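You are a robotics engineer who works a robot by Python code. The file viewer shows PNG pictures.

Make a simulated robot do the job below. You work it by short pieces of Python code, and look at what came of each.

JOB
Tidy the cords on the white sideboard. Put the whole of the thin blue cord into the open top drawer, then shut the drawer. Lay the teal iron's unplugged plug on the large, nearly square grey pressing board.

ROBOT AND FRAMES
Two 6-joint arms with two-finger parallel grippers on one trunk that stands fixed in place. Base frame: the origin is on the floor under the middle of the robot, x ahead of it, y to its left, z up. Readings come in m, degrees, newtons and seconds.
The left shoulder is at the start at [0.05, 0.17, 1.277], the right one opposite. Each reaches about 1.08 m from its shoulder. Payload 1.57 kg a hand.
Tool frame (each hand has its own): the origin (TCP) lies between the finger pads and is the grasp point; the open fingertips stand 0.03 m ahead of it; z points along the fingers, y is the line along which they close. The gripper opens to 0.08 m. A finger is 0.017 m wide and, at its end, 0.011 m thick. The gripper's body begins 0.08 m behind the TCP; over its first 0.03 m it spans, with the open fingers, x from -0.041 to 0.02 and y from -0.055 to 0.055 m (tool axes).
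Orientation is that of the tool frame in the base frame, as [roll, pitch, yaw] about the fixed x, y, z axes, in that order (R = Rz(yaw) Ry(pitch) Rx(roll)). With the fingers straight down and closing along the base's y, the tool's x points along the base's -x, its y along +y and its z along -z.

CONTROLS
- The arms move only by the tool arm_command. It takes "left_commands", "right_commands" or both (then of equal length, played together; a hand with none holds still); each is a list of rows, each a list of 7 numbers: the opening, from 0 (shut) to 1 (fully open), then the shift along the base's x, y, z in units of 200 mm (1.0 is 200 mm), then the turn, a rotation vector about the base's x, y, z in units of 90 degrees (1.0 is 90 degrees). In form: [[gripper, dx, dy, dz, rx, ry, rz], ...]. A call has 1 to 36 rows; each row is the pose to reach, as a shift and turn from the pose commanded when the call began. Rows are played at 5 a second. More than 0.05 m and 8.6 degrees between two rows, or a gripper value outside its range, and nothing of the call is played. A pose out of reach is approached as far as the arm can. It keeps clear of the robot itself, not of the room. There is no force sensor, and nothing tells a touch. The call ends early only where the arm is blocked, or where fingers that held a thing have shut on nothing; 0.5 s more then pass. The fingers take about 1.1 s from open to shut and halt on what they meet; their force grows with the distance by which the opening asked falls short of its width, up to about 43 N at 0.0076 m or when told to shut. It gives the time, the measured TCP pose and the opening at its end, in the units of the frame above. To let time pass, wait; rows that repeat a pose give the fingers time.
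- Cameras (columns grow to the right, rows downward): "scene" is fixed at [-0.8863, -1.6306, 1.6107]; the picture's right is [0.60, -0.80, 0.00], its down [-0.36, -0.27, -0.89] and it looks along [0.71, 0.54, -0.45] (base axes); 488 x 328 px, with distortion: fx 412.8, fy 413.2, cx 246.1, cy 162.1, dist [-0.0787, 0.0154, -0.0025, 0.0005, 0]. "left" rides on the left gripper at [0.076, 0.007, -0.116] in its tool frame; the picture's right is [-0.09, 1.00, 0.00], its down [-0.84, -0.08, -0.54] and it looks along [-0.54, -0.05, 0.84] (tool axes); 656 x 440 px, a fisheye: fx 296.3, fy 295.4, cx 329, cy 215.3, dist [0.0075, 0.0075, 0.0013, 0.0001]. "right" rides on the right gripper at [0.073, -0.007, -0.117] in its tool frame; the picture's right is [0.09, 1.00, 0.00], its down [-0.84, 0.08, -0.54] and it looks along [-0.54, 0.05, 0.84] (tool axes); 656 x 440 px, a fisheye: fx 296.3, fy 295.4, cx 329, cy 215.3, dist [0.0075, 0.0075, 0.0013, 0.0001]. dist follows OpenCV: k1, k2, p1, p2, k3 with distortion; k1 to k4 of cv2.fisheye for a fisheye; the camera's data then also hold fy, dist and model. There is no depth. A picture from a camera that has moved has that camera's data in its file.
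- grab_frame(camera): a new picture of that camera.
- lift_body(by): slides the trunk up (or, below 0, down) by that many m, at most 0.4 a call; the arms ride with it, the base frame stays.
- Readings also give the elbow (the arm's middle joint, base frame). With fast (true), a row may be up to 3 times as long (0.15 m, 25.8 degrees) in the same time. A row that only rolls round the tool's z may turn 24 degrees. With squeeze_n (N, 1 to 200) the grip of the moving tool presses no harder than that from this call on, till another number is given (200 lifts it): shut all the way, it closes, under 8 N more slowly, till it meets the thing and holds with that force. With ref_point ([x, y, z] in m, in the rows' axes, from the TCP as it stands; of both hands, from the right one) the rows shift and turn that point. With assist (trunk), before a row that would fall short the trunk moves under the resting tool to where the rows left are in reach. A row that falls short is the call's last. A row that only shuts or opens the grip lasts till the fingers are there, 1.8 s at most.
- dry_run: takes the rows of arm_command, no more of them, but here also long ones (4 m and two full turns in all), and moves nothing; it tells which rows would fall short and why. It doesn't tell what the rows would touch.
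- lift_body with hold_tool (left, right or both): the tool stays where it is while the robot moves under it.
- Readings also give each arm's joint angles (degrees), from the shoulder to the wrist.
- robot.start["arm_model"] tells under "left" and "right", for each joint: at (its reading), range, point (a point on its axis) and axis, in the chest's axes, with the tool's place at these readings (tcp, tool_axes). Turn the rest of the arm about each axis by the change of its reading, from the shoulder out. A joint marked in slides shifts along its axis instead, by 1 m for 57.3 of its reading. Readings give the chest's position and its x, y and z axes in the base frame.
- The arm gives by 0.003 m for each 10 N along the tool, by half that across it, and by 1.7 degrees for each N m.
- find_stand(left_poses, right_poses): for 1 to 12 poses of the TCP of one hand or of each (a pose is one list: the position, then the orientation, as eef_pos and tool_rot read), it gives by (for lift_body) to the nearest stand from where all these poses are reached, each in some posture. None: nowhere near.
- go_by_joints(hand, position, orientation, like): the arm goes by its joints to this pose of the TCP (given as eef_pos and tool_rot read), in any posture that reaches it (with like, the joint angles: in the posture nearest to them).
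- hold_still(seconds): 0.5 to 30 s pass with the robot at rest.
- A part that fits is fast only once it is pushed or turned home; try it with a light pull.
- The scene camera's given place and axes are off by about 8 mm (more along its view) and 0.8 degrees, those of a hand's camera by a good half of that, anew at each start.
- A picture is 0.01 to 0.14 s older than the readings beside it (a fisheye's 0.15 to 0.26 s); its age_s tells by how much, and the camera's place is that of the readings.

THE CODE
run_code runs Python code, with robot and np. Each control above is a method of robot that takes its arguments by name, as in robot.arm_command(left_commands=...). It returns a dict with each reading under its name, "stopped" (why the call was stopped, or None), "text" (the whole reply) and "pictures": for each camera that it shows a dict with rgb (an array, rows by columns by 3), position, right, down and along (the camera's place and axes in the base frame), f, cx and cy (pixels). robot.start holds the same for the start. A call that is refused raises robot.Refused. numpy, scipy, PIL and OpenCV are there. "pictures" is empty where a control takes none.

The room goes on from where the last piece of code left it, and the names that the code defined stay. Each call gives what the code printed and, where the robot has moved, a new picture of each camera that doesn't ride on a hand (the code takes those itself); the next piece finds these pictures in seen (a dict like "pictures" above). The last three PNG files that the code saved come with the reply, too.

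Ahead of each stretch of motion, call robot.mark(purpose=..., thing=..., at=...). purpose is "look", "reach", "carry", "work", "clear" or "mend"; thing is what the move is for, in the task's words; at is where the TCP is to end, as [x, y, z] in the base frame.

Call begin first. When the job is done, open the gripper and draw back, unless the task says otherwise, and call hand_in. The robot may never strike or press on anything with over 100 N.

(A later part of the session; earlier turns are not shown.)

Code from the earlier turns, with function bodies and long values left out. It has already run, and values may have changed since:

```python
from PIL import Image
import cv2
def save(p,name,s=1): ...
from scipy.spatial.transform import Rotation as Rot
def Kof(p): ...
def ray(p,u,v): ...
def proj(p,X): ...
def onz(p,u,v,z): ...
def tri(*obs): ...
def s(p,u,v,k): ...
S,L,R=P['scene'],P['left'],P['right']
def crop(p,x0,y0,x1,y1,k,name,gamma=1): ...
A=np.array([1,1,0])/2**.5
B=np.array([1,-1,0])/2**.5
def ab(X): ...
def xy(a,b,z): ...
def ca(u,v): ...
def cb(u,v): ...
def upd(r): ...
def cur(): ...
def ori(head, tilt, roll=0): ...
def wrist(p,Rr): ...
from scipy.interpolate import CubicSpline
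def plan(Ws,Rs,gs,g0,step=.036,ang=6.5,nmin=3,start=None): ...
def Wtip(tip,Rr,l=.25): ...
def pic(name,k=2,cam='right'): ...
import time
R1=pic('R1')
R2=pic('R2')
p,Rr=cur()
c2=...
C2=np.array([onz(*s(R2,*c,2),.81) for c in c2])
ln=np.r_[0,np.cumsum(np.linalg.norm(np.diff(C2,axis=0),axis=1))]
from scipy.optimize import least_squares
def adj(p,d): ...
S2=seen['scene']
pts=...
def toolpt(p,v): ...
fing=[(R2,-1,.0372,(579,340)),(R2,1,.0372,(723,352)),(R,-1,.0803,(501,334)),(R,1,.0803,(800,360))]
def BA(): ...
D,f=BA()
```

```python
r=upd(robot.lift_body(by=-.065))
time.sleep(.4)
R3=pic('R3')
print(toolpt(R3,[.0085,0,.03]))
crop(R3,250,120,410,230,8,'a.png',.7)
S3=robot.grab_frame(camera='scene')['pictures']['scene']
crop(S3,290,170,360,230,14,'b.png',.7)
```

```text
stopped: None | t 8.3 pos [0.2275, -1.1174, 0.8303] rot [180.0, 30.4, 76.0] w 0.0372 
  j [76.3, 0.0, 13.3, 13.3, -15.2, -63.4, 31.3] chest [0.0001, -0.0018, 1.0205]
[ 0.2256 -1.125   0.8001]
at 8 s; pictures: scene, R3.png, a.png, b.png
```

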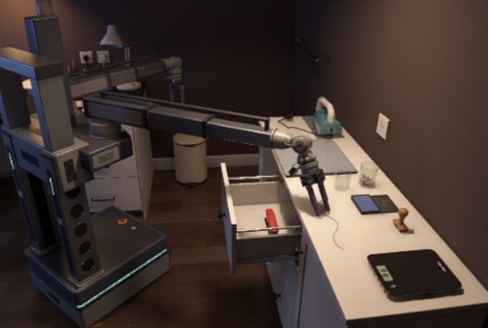

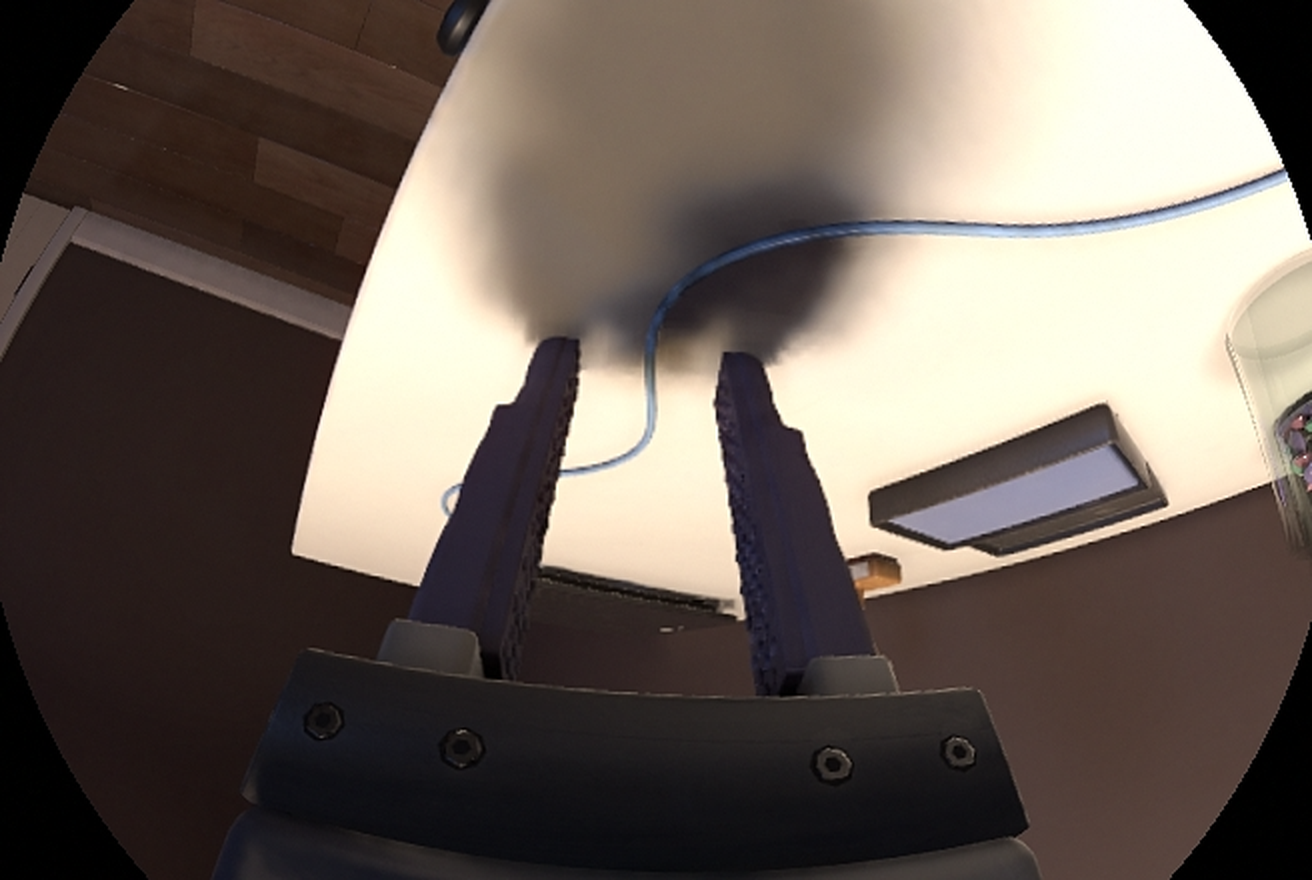

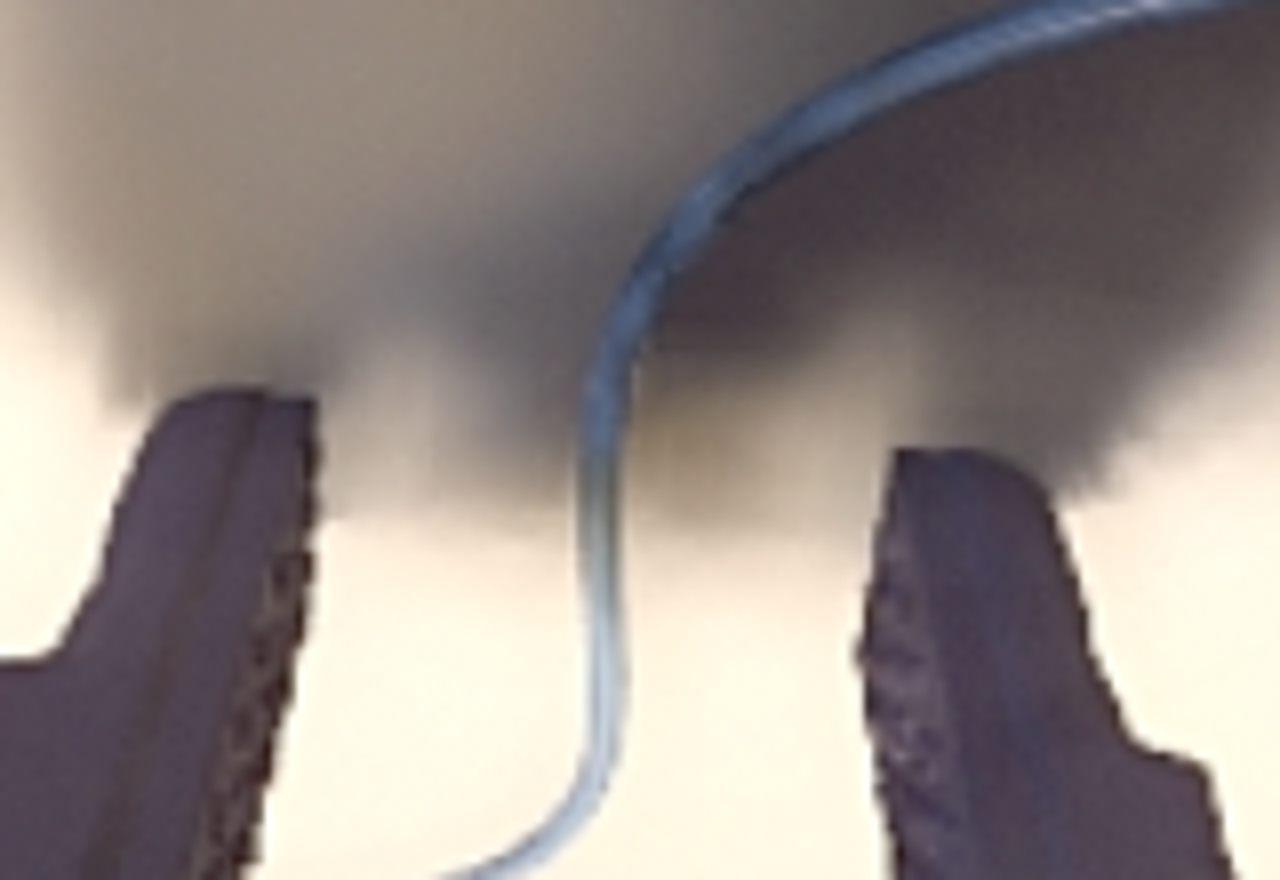

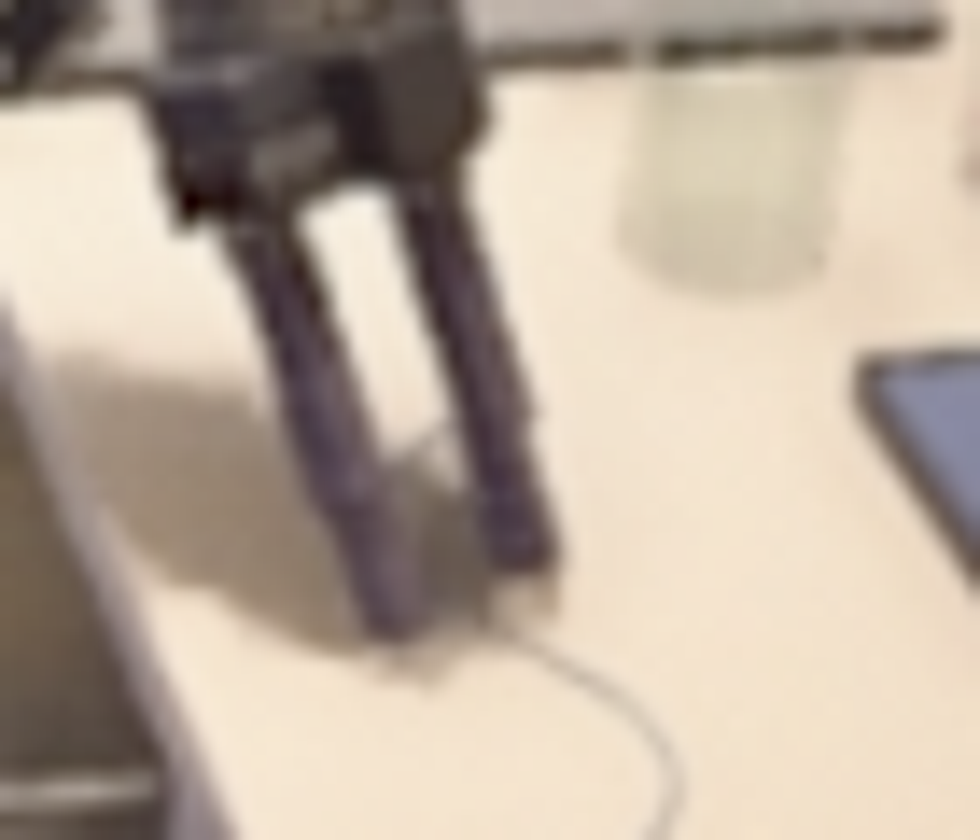

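```python
from scipy.ndimage import map_coordinates,gaussian_filter
from scipy.spatial import cKDTree
def centre(p,poly,hw=7):
    poly=(np.array(poly,float)+.5)/2-.5
    u=np.r_[0,np.cumsum(np.linalg.norm(np.diff(poly,axis=0),axis=1))];cs=CubicSpline(u,poly)
    a=p['rgb'].astype(float);bl=np.log(a[...,2]+5)-np.log(a[...,0]+5);out=[]
    for t in np.arange(0,u[-1],2):
        c=cs(t);d=cs(t,1);n=np.array([-d[1],d[0]])/np.linalg.norm(d);o=np.linspace(-hw,hw,57)
        v=map_coordinates(bl,[c[1]+o*n[1],c[0]+o*n[0]],order=1);v=v-np.interp(o,[-hw,hw],[v[:4].mean(),v[-4:].mean()])
        v=np.clip(v-.35*v.max(),0,None);out.append(c+n*(v@o)/v.sum())
    return gaussian_filter(np.array(out),(1.5,0),mode='nearest')
k2=centre(R2,c2[:14]);k3=centre(R3,[(1275,180),(1200,205),(1100,227),(1000,231),(900,227),(820,232),(750,251),(690,281),(660,318),(650,360),(651,410),(645,445),(610,464),(572,472)])
for z in np.arange(.796,.808,.001):
    X2=np.array([onz(adj(R2,D['R']),*k,z) for k in k2]);X3=np.array([onz(adj(R3,D['R']),*k,z) for k in k3])
    X2d=CubicSpline(np.arange(len(X2)),X2)(np.arange(0,len(X2)-1,.1))
    d=cKDTree(X2d).query(X3)[0]
    m1=(X3[:,0]>.235)&(X3[:,0]<.33);m2=(X3[:,0]<.205)&(X3[:,0]>.183)
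    print(round(z,3),d[m1].mean().round(4),d[m2].mean().round(4))
print(tri(s(adj(R2,D['R']),1053,265,2),s(adj(R3,D['R']),1105,403,2)),tri(s(adj(R2,D['R']),308,490,2),s(adj(R3,D['R']),292,553,2)))
```

```text
0.796 0.0008 0.0004
0.797 0.0005 0.0003
0.798 0.0001 0.0009
0.799 0.0003 0.0015
0.8 0.0007 0.0023
0.801 0.0011 0.0029
0.802 0.0015 0.0036
0.803 0.0018 0.0044
0.804 0.0022 0.005
0.805 0.0026 0.0056
0.806 0.003 0.0064
0.807 0.0034 0.007
0.808 0.0038 0.0076
(array([ 0.3817, -1.1703,  0.7967]), [0.0002, 0.0002]) (array([-0.1763, -1.4207,  0.7896]), [0.0001, 0.0001])
at 8 s; pictures: none, as the robot has not moved
```

```python
feat={'corner':[(360,327),(308,490),(292,553)],'pad1':[(932,45),(1053,265),(1105,403)],'pad2':[(810,138),(855,370),(869,493)],
'lid1':[(1037,178),(1138,398),(1168,503)],'bb':[(122,150),(88,192),(74,207)],'bb2':[(118,178),(86,224),(72,241)],'blue1':[(820,152),(870,391),(888,524)],'blue2':[(877,197),(933,430),(947,543)],'blue3':[(990,120),(1100,358),(1140,484)],'blue4':[(934,58),(1061,295),(1114,446)]}
tiles=[]
for i,p in enumerate([R1,R2,R3]):
    row=[]
    for n,v in feat.items():
        u0,v0=(np.array(v[i])+.5)/2-.5;k=8
        M=np.array([[1/k,0,u0-70/k],[0,1/k,v0-70/k]])
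        t=cv2.warpAffine(p['rgb'],M,(141,141),flags=cv2.INTER_CUBIC|cv2.WARP_INVERSE_MAP)
        t=cv2.normalize(t,None,0,255,cv2.NORM_MINMAX);cv2.circle(t,(70,70),2,(255,0,0),-1);row.append(t)
    tiles.append(np.hstack(row))
Image.fromarray(np.vstack(tiles)).save('a.png')
names=list(feat);views=[R1,R2,R3]
X0=np.concatenate([tri(*[s(p,*v,2) for p,v in zip(views,feat[n])])[0] for n in names])
def res(x):
    d=x[:6];e=x[6:24].reshape(3,6);zc=x[24];f=x[25:28];X=x[28:].reshape(-1,3);o=[]
    V=[adj(adj(p,d),ei) for p,ei in zip(views,e)]
    for i,p in enumerate(V):
        o+=list(((proj(p,X)-((np.array([feat[n][i] for n in names])+.5)/2-.5))/.6).ravel())
    for p,sg,w,uv in fing:
        Xi=toolpt(p,[.0085+f[0],sg*(w/2+f[1]),.03+f[2]]);_,u,v=s(p,*uv,2)
        o+=list((proj(adj(p,d),Xi)[0]-[u,v])/.5)
    X2=np.array([onz(V[1],*k,zc) for k in k2[::3]]);X3=np.array([onz(V[2],*k,zc) for k in k3[15:-12:8]])
    X2d=CubicSpline(np.arange(len(X2)),X2)(np.arange(0,len(X2)-1,.05));j=np.clip(cKDTree(X2d).query(X3)[1],1,len(X2d)-2)
    T=X2d[j+1]-X2d[j-1];T/=np.linalg.norm(T,axis=1)[:,None]
    o+=list(np.cross(T,X3-X2d[j])[:,2]/.0005)
    o+=[(X[0,2]-(zc-.0015))/.001]
    o+=list(d[:3]/.003)+list(d[3:]/.005)+list((e[:,:3]/.0007).ravel())+list((e[:,3:]/.003).ravel())+list(f/.001)
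    return np.array(o)
so=least_squares(res,np.r_[D['R'],np.zeros(18),.8,0,0,0,X0],loss='soft_l1',x_scale=.01,max_nfev=40)
sd=np.sqrt(np.diag(np.linalg.inv(so.jac.T@so.jac)))
print(so.cost,so.x[:24].reshape(-1,6),'cord z',so.x[24],sd[24],so.x[25:].reshape(-1,3))
```

```text
27.436563253871157 [[ 0.002  -0.0033  0.0001  0.      0.0018 -0.0009]
 [ 0.      0.     -0.0001  0.0002  0.0007  0.0008]
 [ 0.0004 -0.0002  0.0002  0.0022 -0.0009 -0.0009]
 [-0.0004  0.0002 -0.0001 -0.0032  0.0001 -0.0002]] cord z 0.8021557973676154 0.002415258605999 [[-0.0002  0.0009 -0.0001]
 [-0.1495 -1.3939  0.8005]
 [ 0.3789 -1.164   0.8014]
 [ 0.3018 -1.2364  0.8029]
 [ 0.4776 -1.262   0.8085]
 [-1.4172 -1.336  -0.0068]
 [-1.3904 -1.3811  0.0839]
 [ 0.308  -1.2374  0.8163]
 [ 0.3501 -1.2813  0.8143]
 [ 0.421  -1.2109  0.8151]
 [ 0.3763 -1.1635  0.8181]]
at 8 s; pictures: a.png
```

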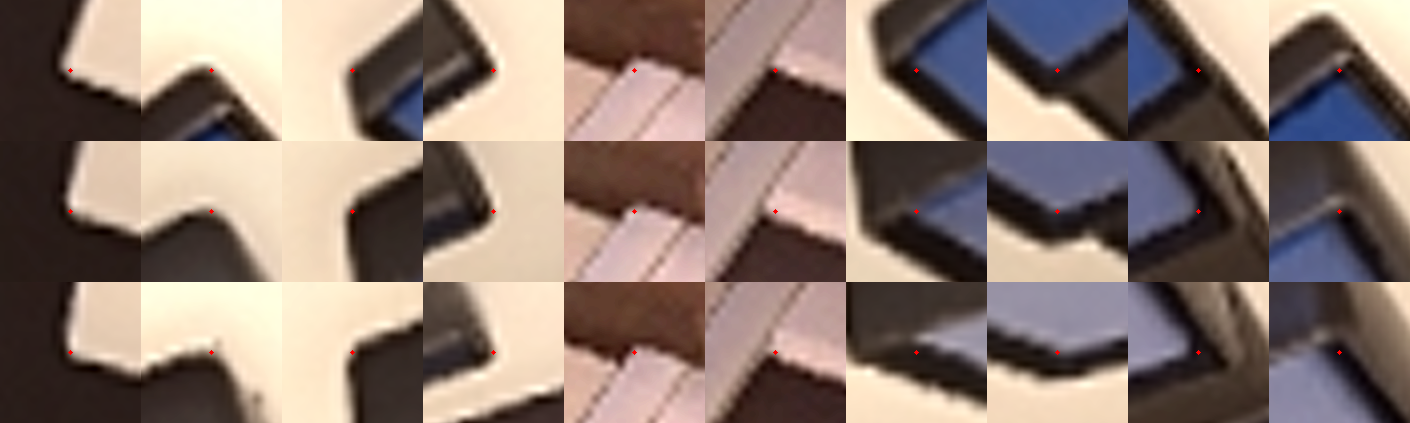

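```python
D['R']=so.x[:6].copy()
r=upd(robot.lift_body(by=-.002))
r=upd(robot.arm_command(right_commands=[[0,0,0,0,0,0,0]]))
time.sleep(.3)
R4=pic('R4')
crop(R4,250,120,410,230,8,'a.png',.7)
```

```text
stopped: None | t 8.9 pos [0.2275, -1.1172, 0.8302] rot [-180.0, 30.4, 76.0] w 0.0372 
  j [76.3, 0.0, 13.3, 13.3, -15.3, -63.3, 31.3] chest [-0.0002, -0.0005, 1.0184]
stopped: None | t 10.0 pos [0.2289, -1.1152, 0.8296] rot [179.9, 30.4, 76.2] w 0.0 
  j [76.2, 0.0, 13.3, 13.3, -15.2, -63.4, 31.3] chest [-0.0, -0.0001, 1.0184]
at 10 s; pictures: scene, R4.png, a.png
```

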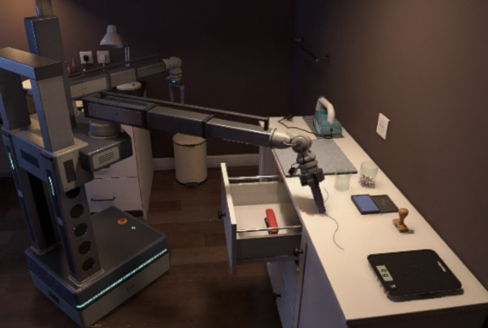

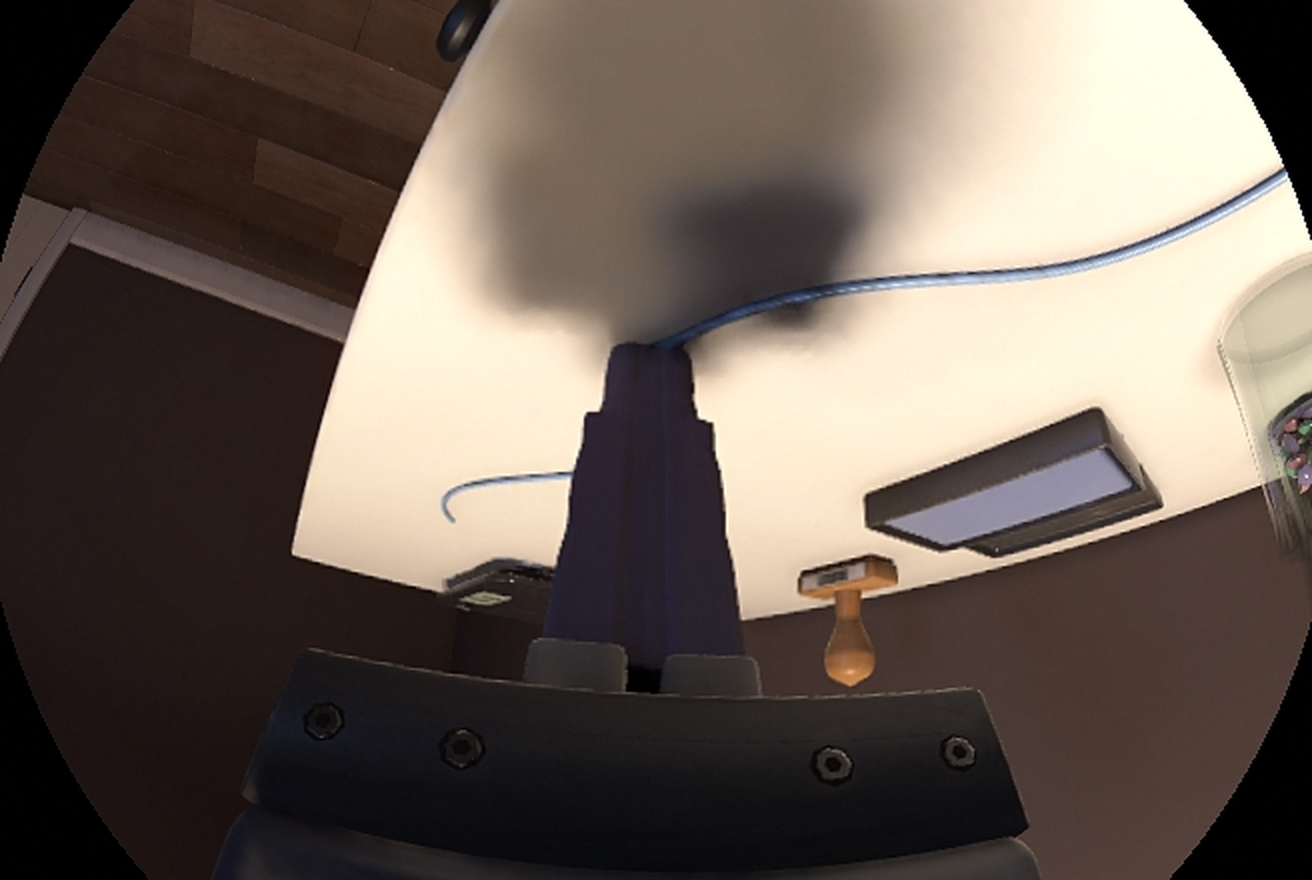

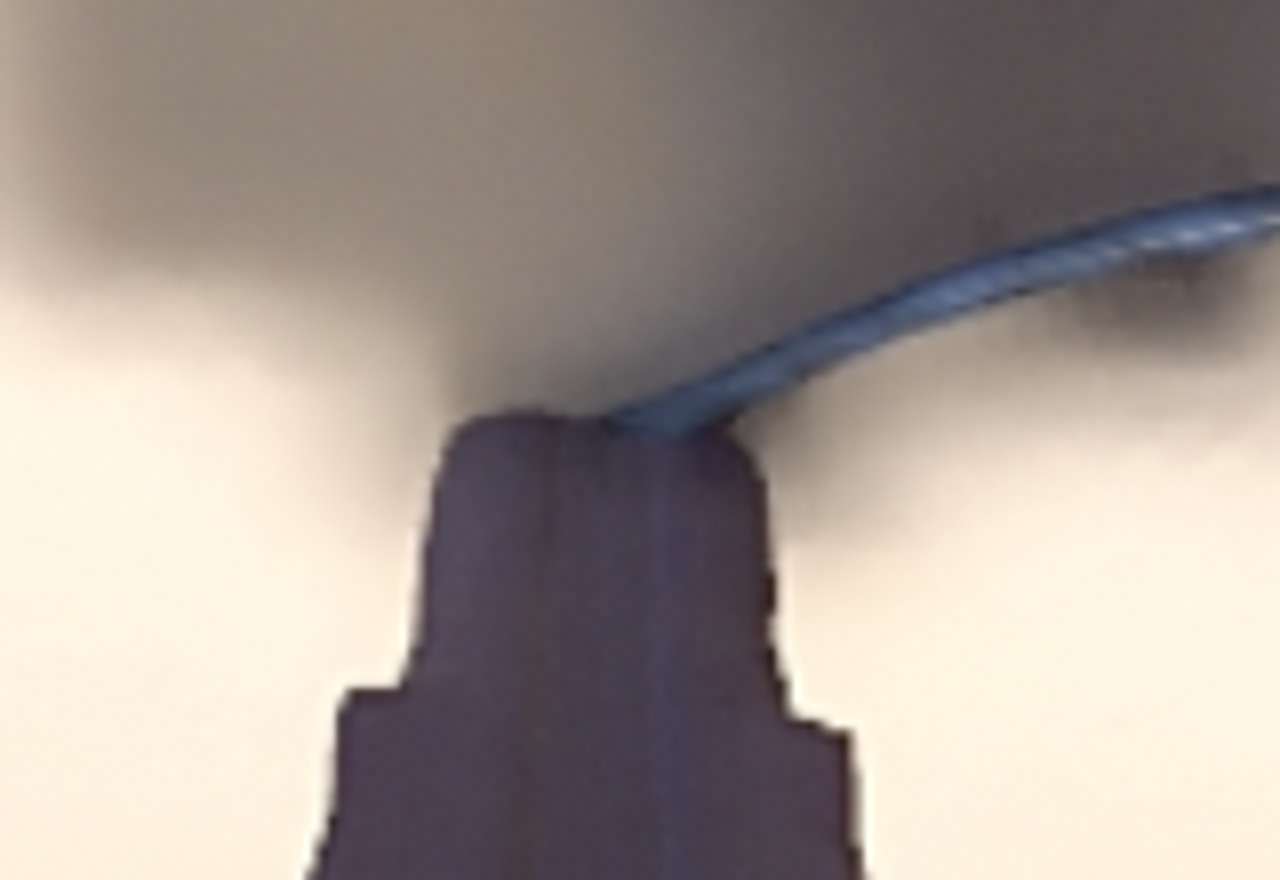

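```python
robot.mark(purpose='carry',thing='thin blue cord',at=list(map(float,xy(-.42,.75,.70))))
r=upd(robot.lift_body(by=.08))
R5=pic('R5')
S5=robot.grab_frame(camera='scene')['pictures']['scene']
crop(S5,270,140,380,260,8,'b.png',.8)
```

```text
stopped: None | t 11.8 pos [0.2285, -1.118, 0.9065] rot [-179.9, 30.1, 76.1] w 0.0 
  j [76.3, 0.0, 13.3, 13.3, -15.1, -63.6, 31.2] chest [-0.0001, -0.0022, 1.0977]
at 12 s; pictures: scene, R5.png, b.png
```

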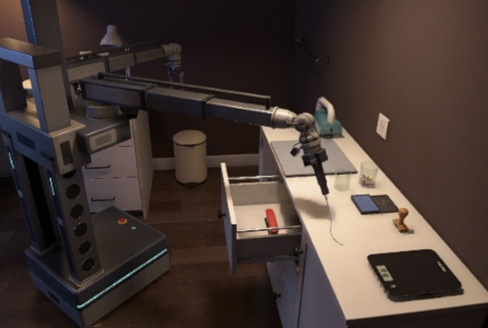

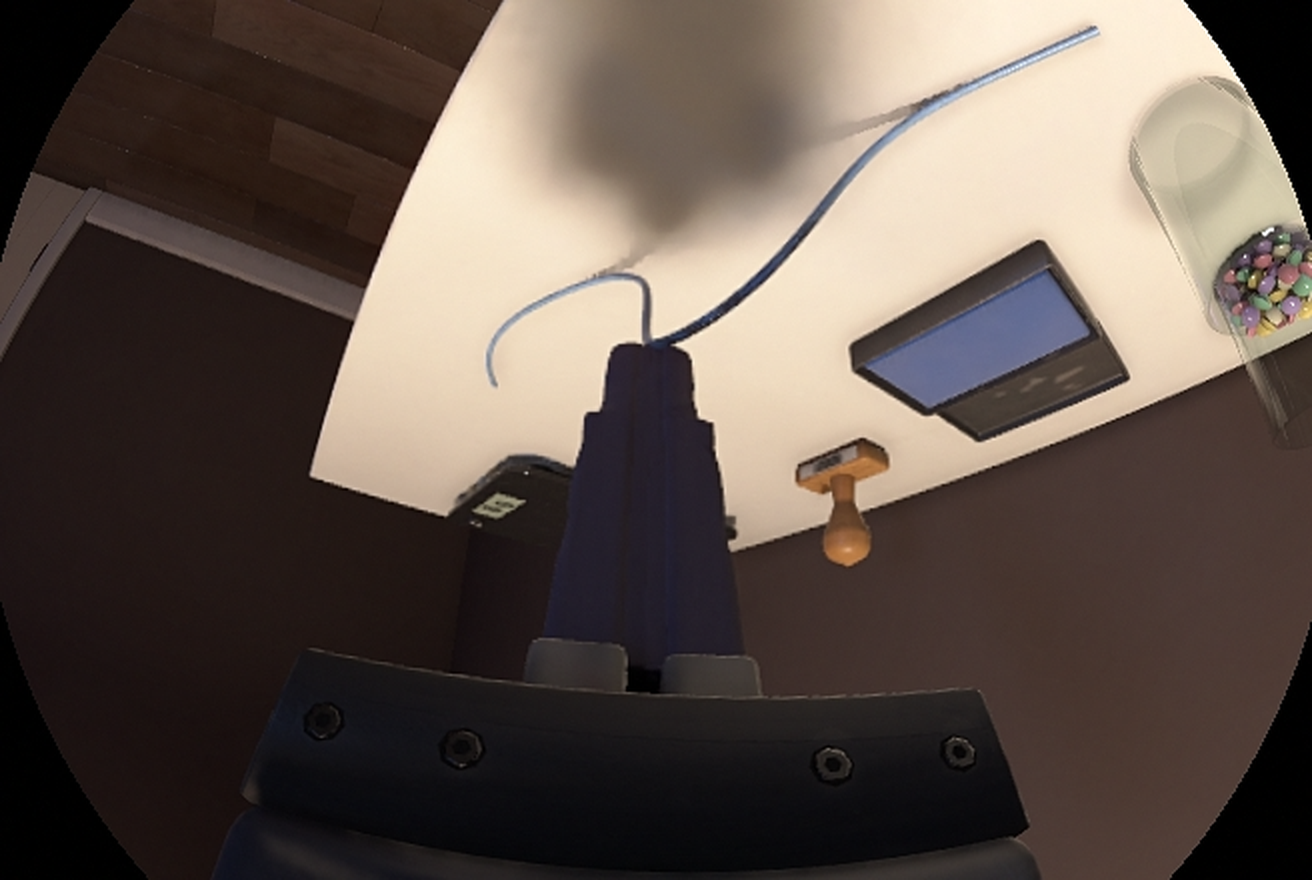

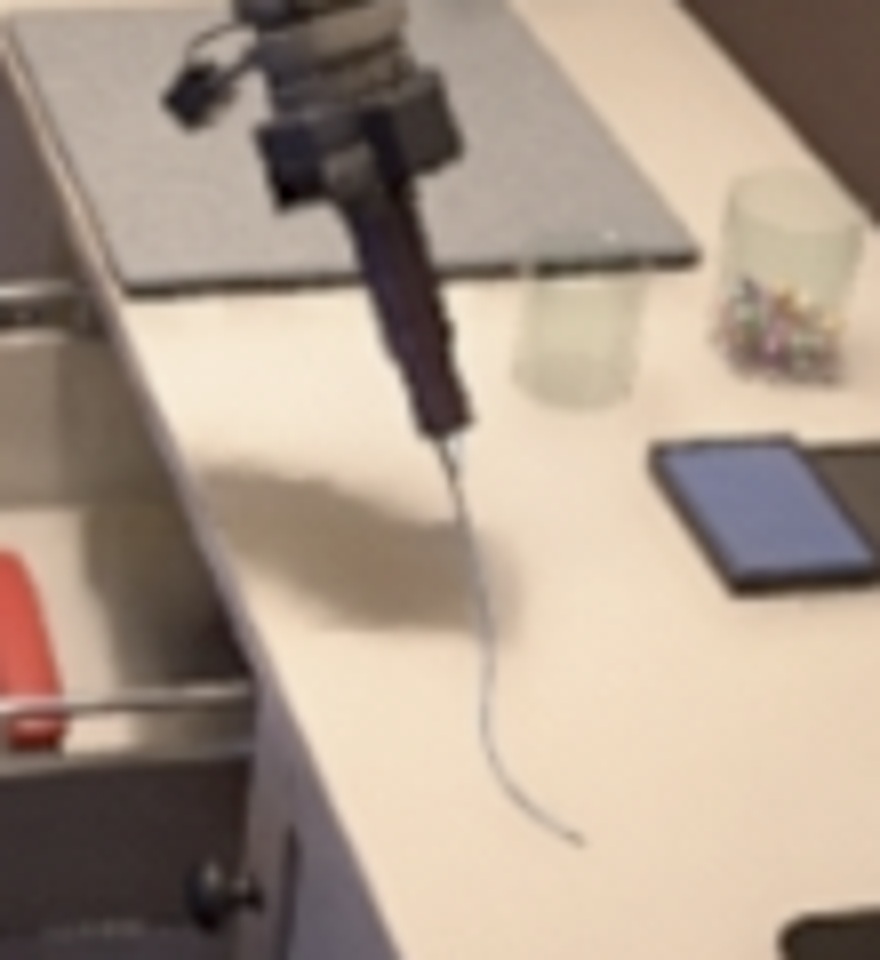

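```python
r=upd(robot.lift_body(by=.18))
Sa=adj(S,D['S']);Ra=adj(R,D['R'])
def ca(u,v): return (Sa,205+(u+.5)/8-.5,150+(v+.5)/8-.5)
def onb(p,u,v,b):
    o,d=ray(p,u,v);return o+d*(b-o@B)/(d@B)
def ona(p,u,v,a):
    o,d=ray(p,u,v);return o+d*(a-o@A)/(d@A)
for n,o in [('front far inner top',[ca(160,101),s(Ra,614,65,2)]),('front far outer top',[ca(123,103),s(Ra,637,48,2)]),('rod far at front',[ca(188,229),s(Ra,583,35,2)]),('stapler',[ca(513,475),s(Ra,372,85,2)])]:
    X,e=tri(*o);print(n,ab(X),e)
for n,q,z in [('edge',ca(640,225),.8),('edge',ca(1025,1115),.8),('front near',ca(250,590),.778),('front near out',ca(215,592),.778),('rod near',ca(255,650),.72),('rod near',ca(770,610),.72),('rod far',ca(190,228),.72),('rod far',ca(590,208),.72),('stapler',ca(555,655),.63),('knob',ca(112,520),.68)]:
    print(n,ab(onz(*q,z)))
print('floor far',ab(ona(*ca(400,436),-.21)),'wall top far',ab(ona(*ca(400,265),-.21)),'rod',ab(ona(*ca(400,218),-.205)))
R6=pic('R6')
S6=robot.grab_frame(camera='scene')['pictures']['scene']
crop(S6,270,110,380,240,8,'b.png',.8)
```

```text
stopped: None | t 17.1 pos [0.2276, -1.1189, 1.0871] rot [-179.9, 30.1, 76.1] w 0.0 
  j [76.3, 0.0, 13.3, 13.3, -15.1, -63.6, 31.2] chest [0.0005, -0.0015, 1.2794]
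front far inner top [-0.1729  0.6579  0.7769] [0.0007, 0.0007]
front far outer top [-0.1721  0.6388  0.7763] [0.0018, 0.0018]
rod far at front [-0.2102  0.6654  0.7168] [0.0033, 0.0033]
stapler [-0.3324  0.8323  0.6256] [0.002, 0.002]
edge [-0.3769  0.8797  0.8   ]
edge [-0.9925  0.8792  0.8   ]
front near [-0.6309  0.656   0.778 ]
front near out [-0.6307  0.641   0.778 ]
rod near [-0.5962  0.6621  0.72  ]
rod near [-0.5936  0.8975  0.72  ]
rod far [-0.2148  0.6693  0.72  ]
rod far [-0.2166  0.891   0.72  ]
stapler [-0.4976  0.821   0.63  ]
knob [-0.4301  0.6101  0.68  ]
floor far [-0.21    0.7892  0.5734] wall top far [-0.21    0.7866  0.6865] rod [-0.205   0.7867  0.7136]
at 17 s; pictures: scene, R6.png, b.png
```

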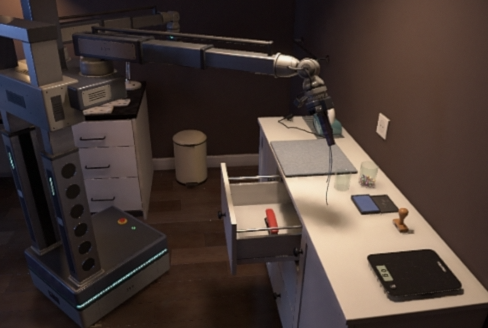

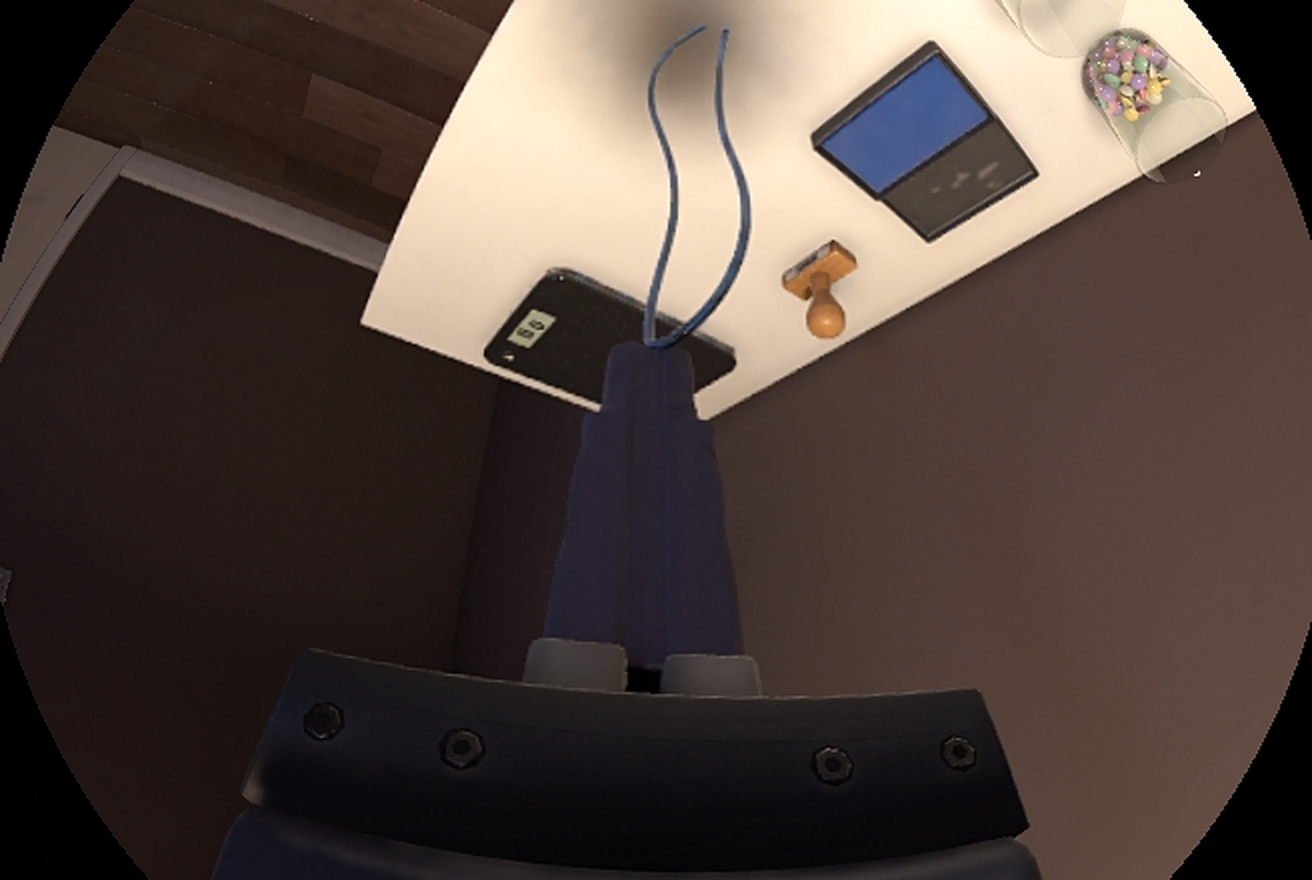

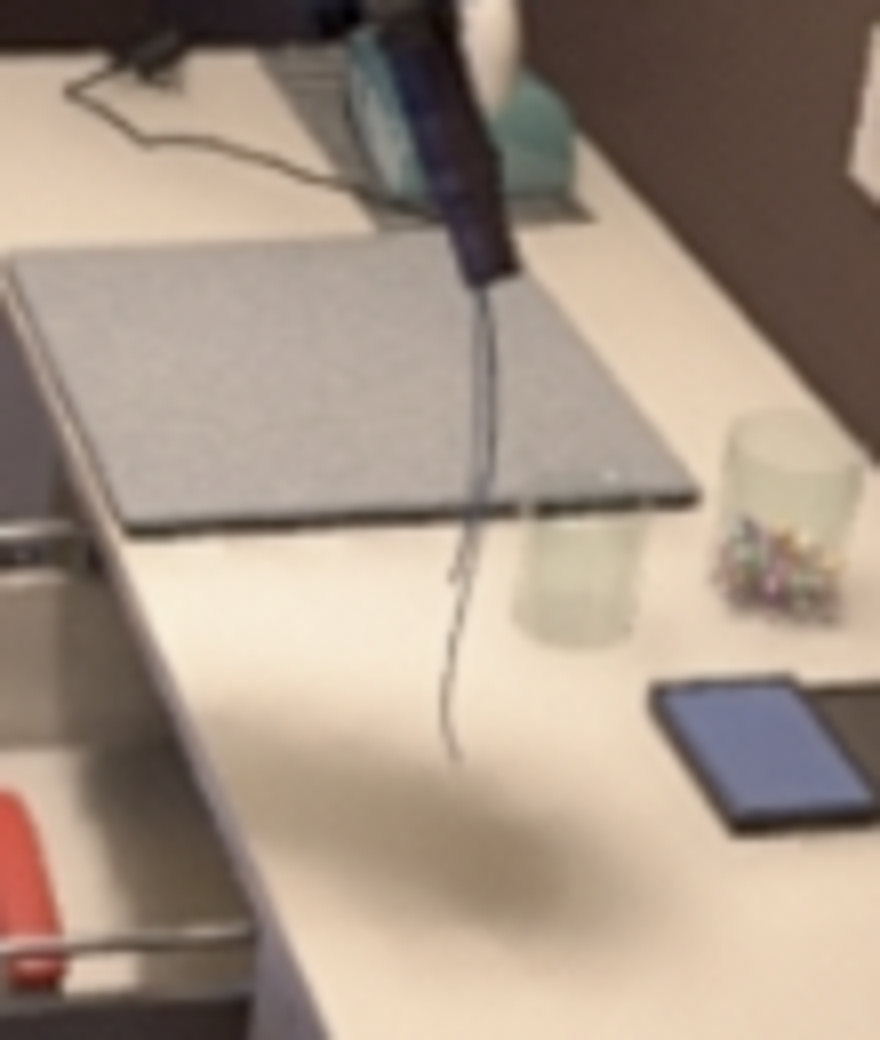

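```python
Rd=ori(-104,0);W=xy(-.41,.758,0)[:2]
rows,poses=plan([W],[Rd],[0],0,step=.028)
print(len(rows),robot.dry_run(right_commands=rows)['text'])
r=upd(robot.arm_command(right_commands=rows))
time.sleep(.3)
R7=pic('R7')
S7=robot.grab_frame(camera='scene')['pictures']['scene']
crop(S7,205,110,335,260,7,'b.png',.6)
```

```text
13 every row is in reach
stopped: None | t 22.8 pos [0.2469, -0.8239, 1.0586] rot [-179.9, 0.1, 75.7] w 0.0 
  j [73.2, 0.0, 8.1, 8.1, -0.1, -89.9, 31.1] chest [0.0004, -0.0011, 1.2799]
at 24 s; pictures: scene, R7.png, b.png
```

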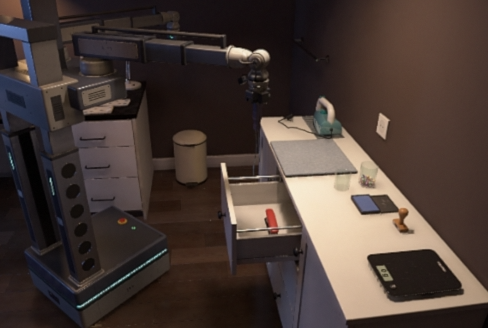

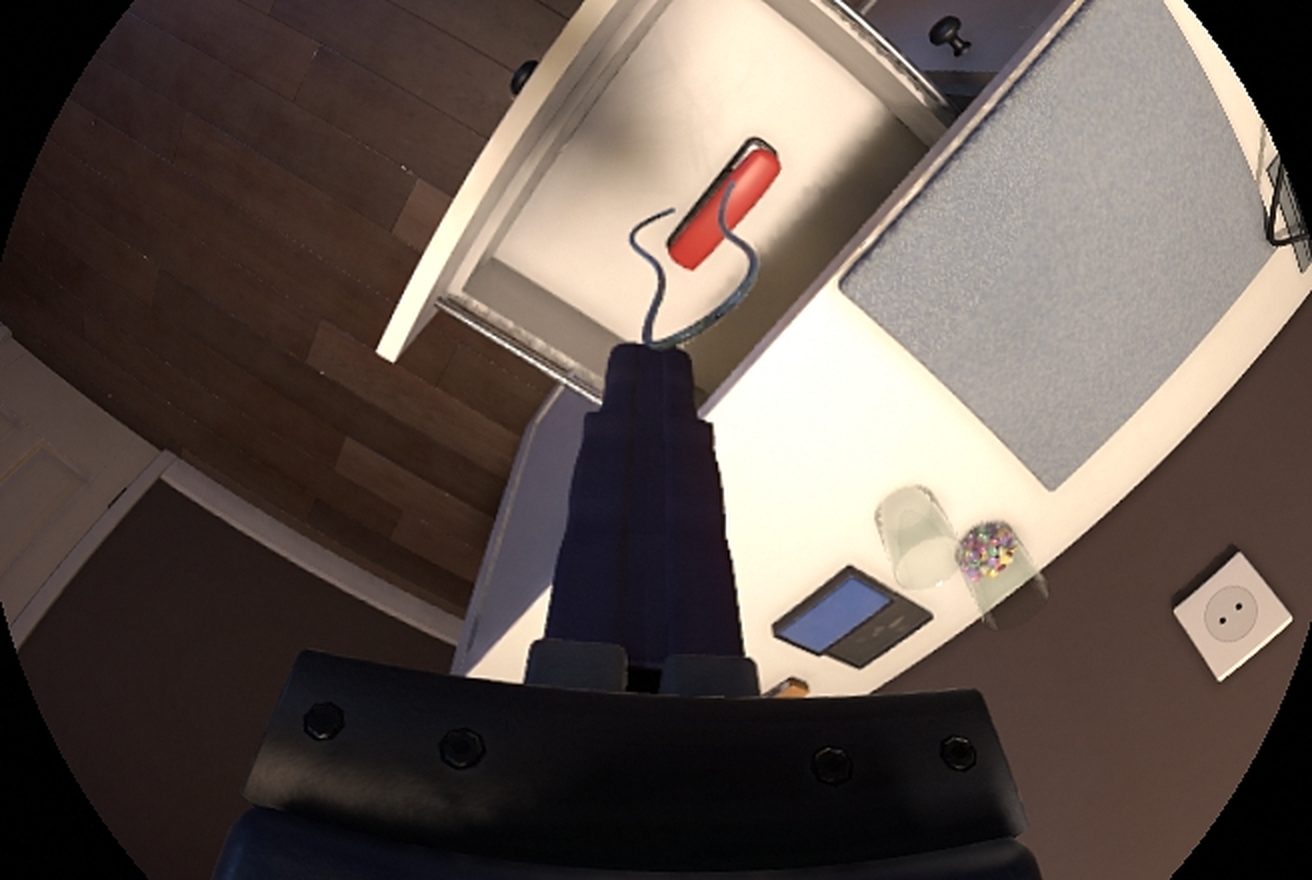

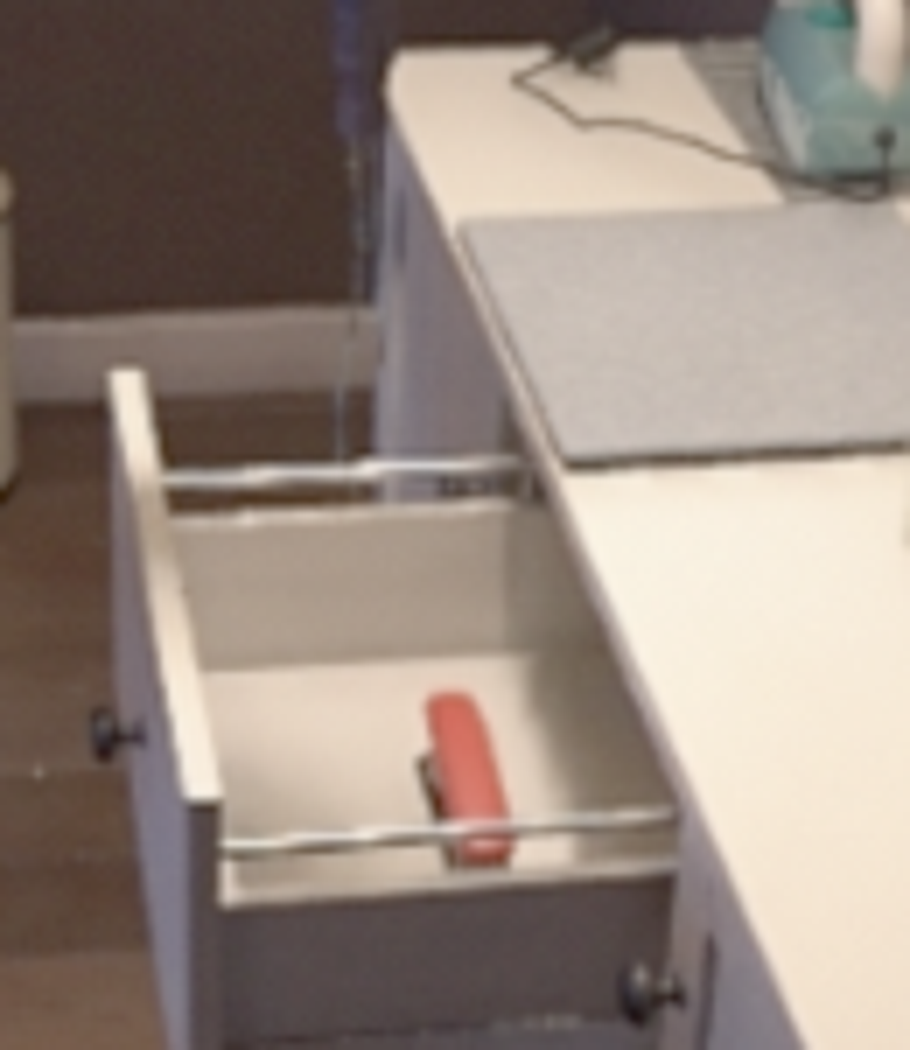

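```python
R7a=adj(R7,D['R'])
for n,o in [('front near inner',[ca(250,590),s(R7a,394,361,2)]),('front near outer',[ca(215,592),s(R7a,376,350,2)]),('knob',[ca(113,520),s(R7a,524,79,2)]),('stapler near',[ca(555,655),s(R7a,682,260,2)]),('stapler far',[ca(513,475),s(R7a,770,154,2),s(Ra,372,85,2)]),('board',[s(Sa,1072,515,3),s(Ra,79,368,2),s(R7a,1052,490,2)]),('cab',[s(Sa,408,348,3),s(Ra,1268,402,2)])]:
    X,e=tri(*o);print(n,X,ab(X),e)
r=upd(robot.lift_body(by=-.395))
time.sleep(.3)
R8=pic('R8')
S8=robot.grab_frame(camera='scene')['pictures']['scene']
crop(S8,195,130,335,280,7,'b.png',.7)
```

```text
front near inner [ 0.0226 -0.9072  0.774 ] [-0.6255  0.6575  0.774 ] [0.0009, 0.0009]
front near outer [ 0.0112 -0.8956  0.7742] [-0.6254  0.6412  0.7742] [0.0003, 0.0003]
knob [ 0.1528 -0.7167  0.6576] [-0.3987  0.6148  0.6576] [0.0023, 0.0023]
stapler near [ 0.258  -0.9168  0.6061] [-0.4658  0.8307  0.6061] [0.0025, 0.0025]
stapler far [ 0.3537 -0.8227  0.6255] [-0.3316  0.8318  0.6255] [0.0016, 0.0013, 0.0026]
board [ 0.5715 -1.1023  0.8127] [-0.3753  1.1836  0.8127] [0.003, 0.0018, 0.0037]
cab [0.5159 0.2358 0.7446] [0.5316 0.1981 0.7446] [0.0009, 0.0009]
stopped: None | t 30.6 pos [0.2471, -0.8239, 0.6619] rot [-179.9, 0.1, 75.7] w 0.0 
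  j [73.2, 0.0, 8.1, 8.1, -0.1, -89.9, 31.0] chest [-0.0003, -0.0005, 0.8835]
at 31 s; pictures: scene, R8.png, b.png
```

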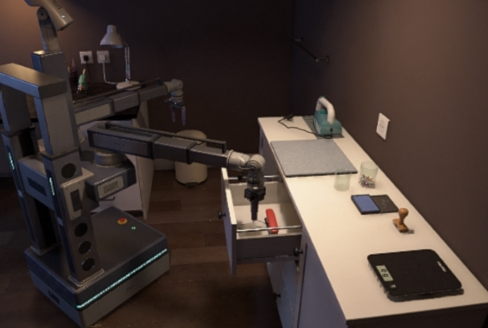

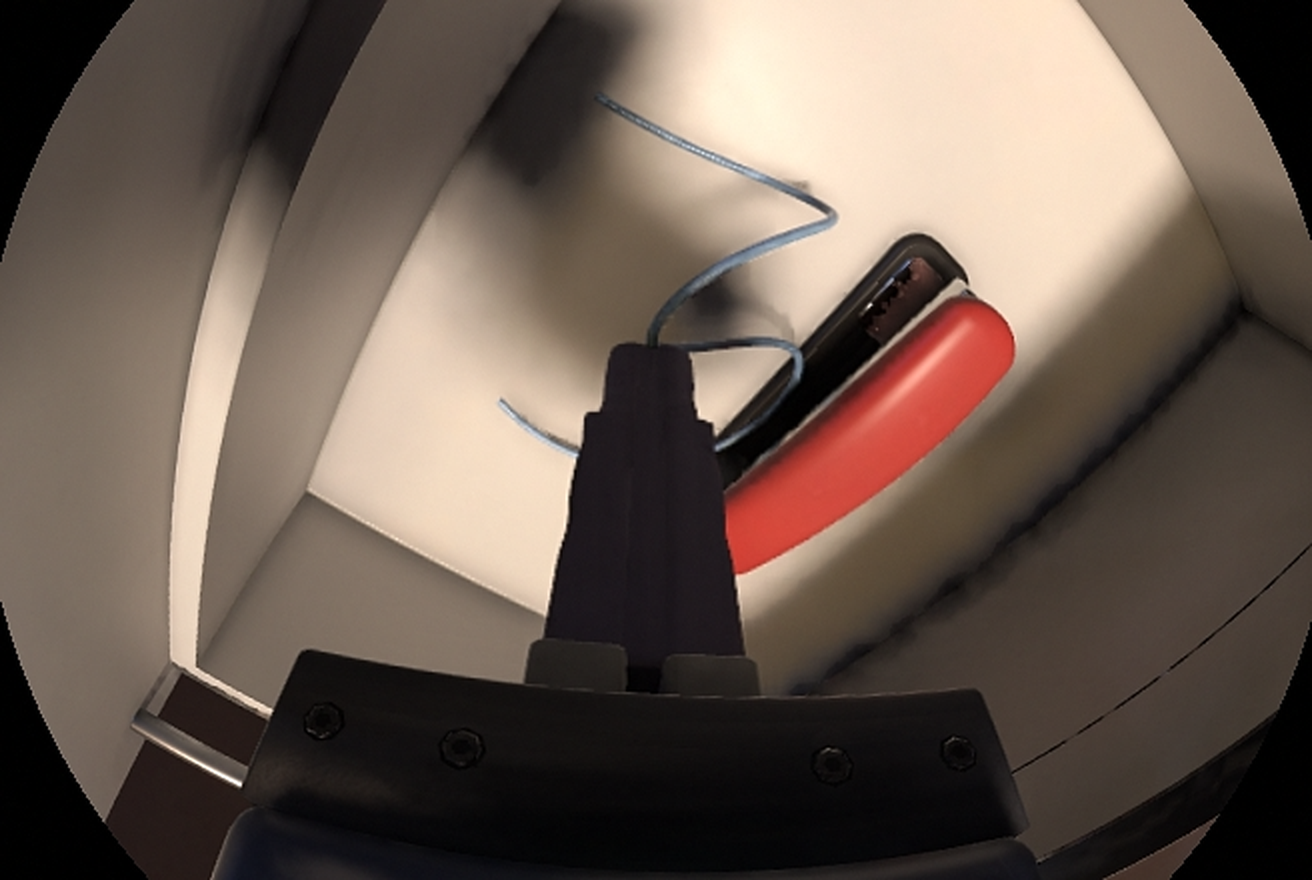

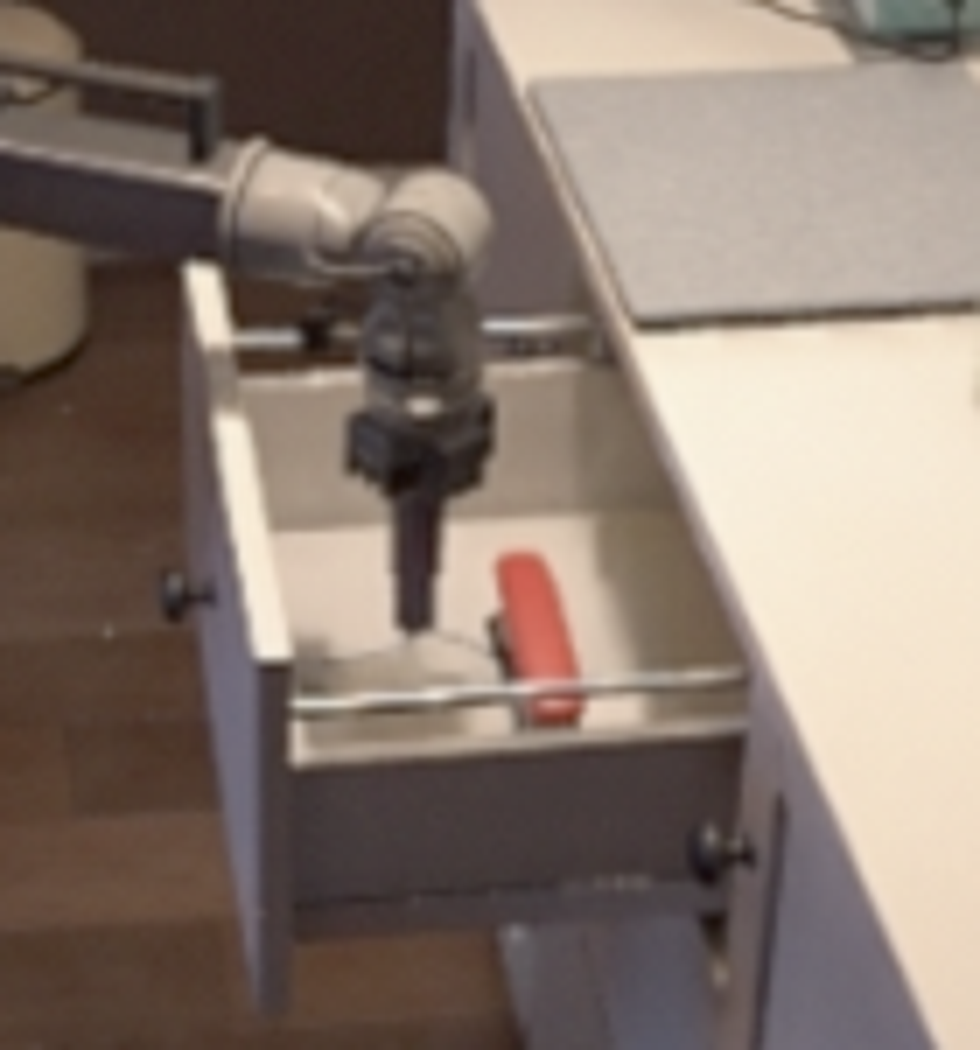

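```python
robot.mark(purpose='clear',thing='thin blue cord',at=[.247,-.824,.835])
r=upd(robot.arm_command(right_commands=[[.3,0,0,0,0,0,0]]))
time.sleep(.3)
R9=pic('R9')
r=upd(robot.lift_body(by=.172))
R10=pic('R10')
```

```text
stopped: None | t 32.3 pos [0.2472, -0.8232, 0.6636] rot [-179.9, 0.0, 75.7] w 0.0237 
  j [73.2, 0.0, 8.1, 8.1, -0.1, -90.0, 31.1] chest [-0.0004, -0.0005, 0.8837]
stopped: None | t 35.0 pos [0.247, -0.8241, 0.8357] rot [-179.9, 0.0, 75.7] w 0.0237 
  j [73.2, 0.0, 8.1, 8.1, -0.1, -90.0, 31.1] chest [0.0, -0.0013, 1.0548]
at 35 s; pictures: scene, R9.png, R10.png
```

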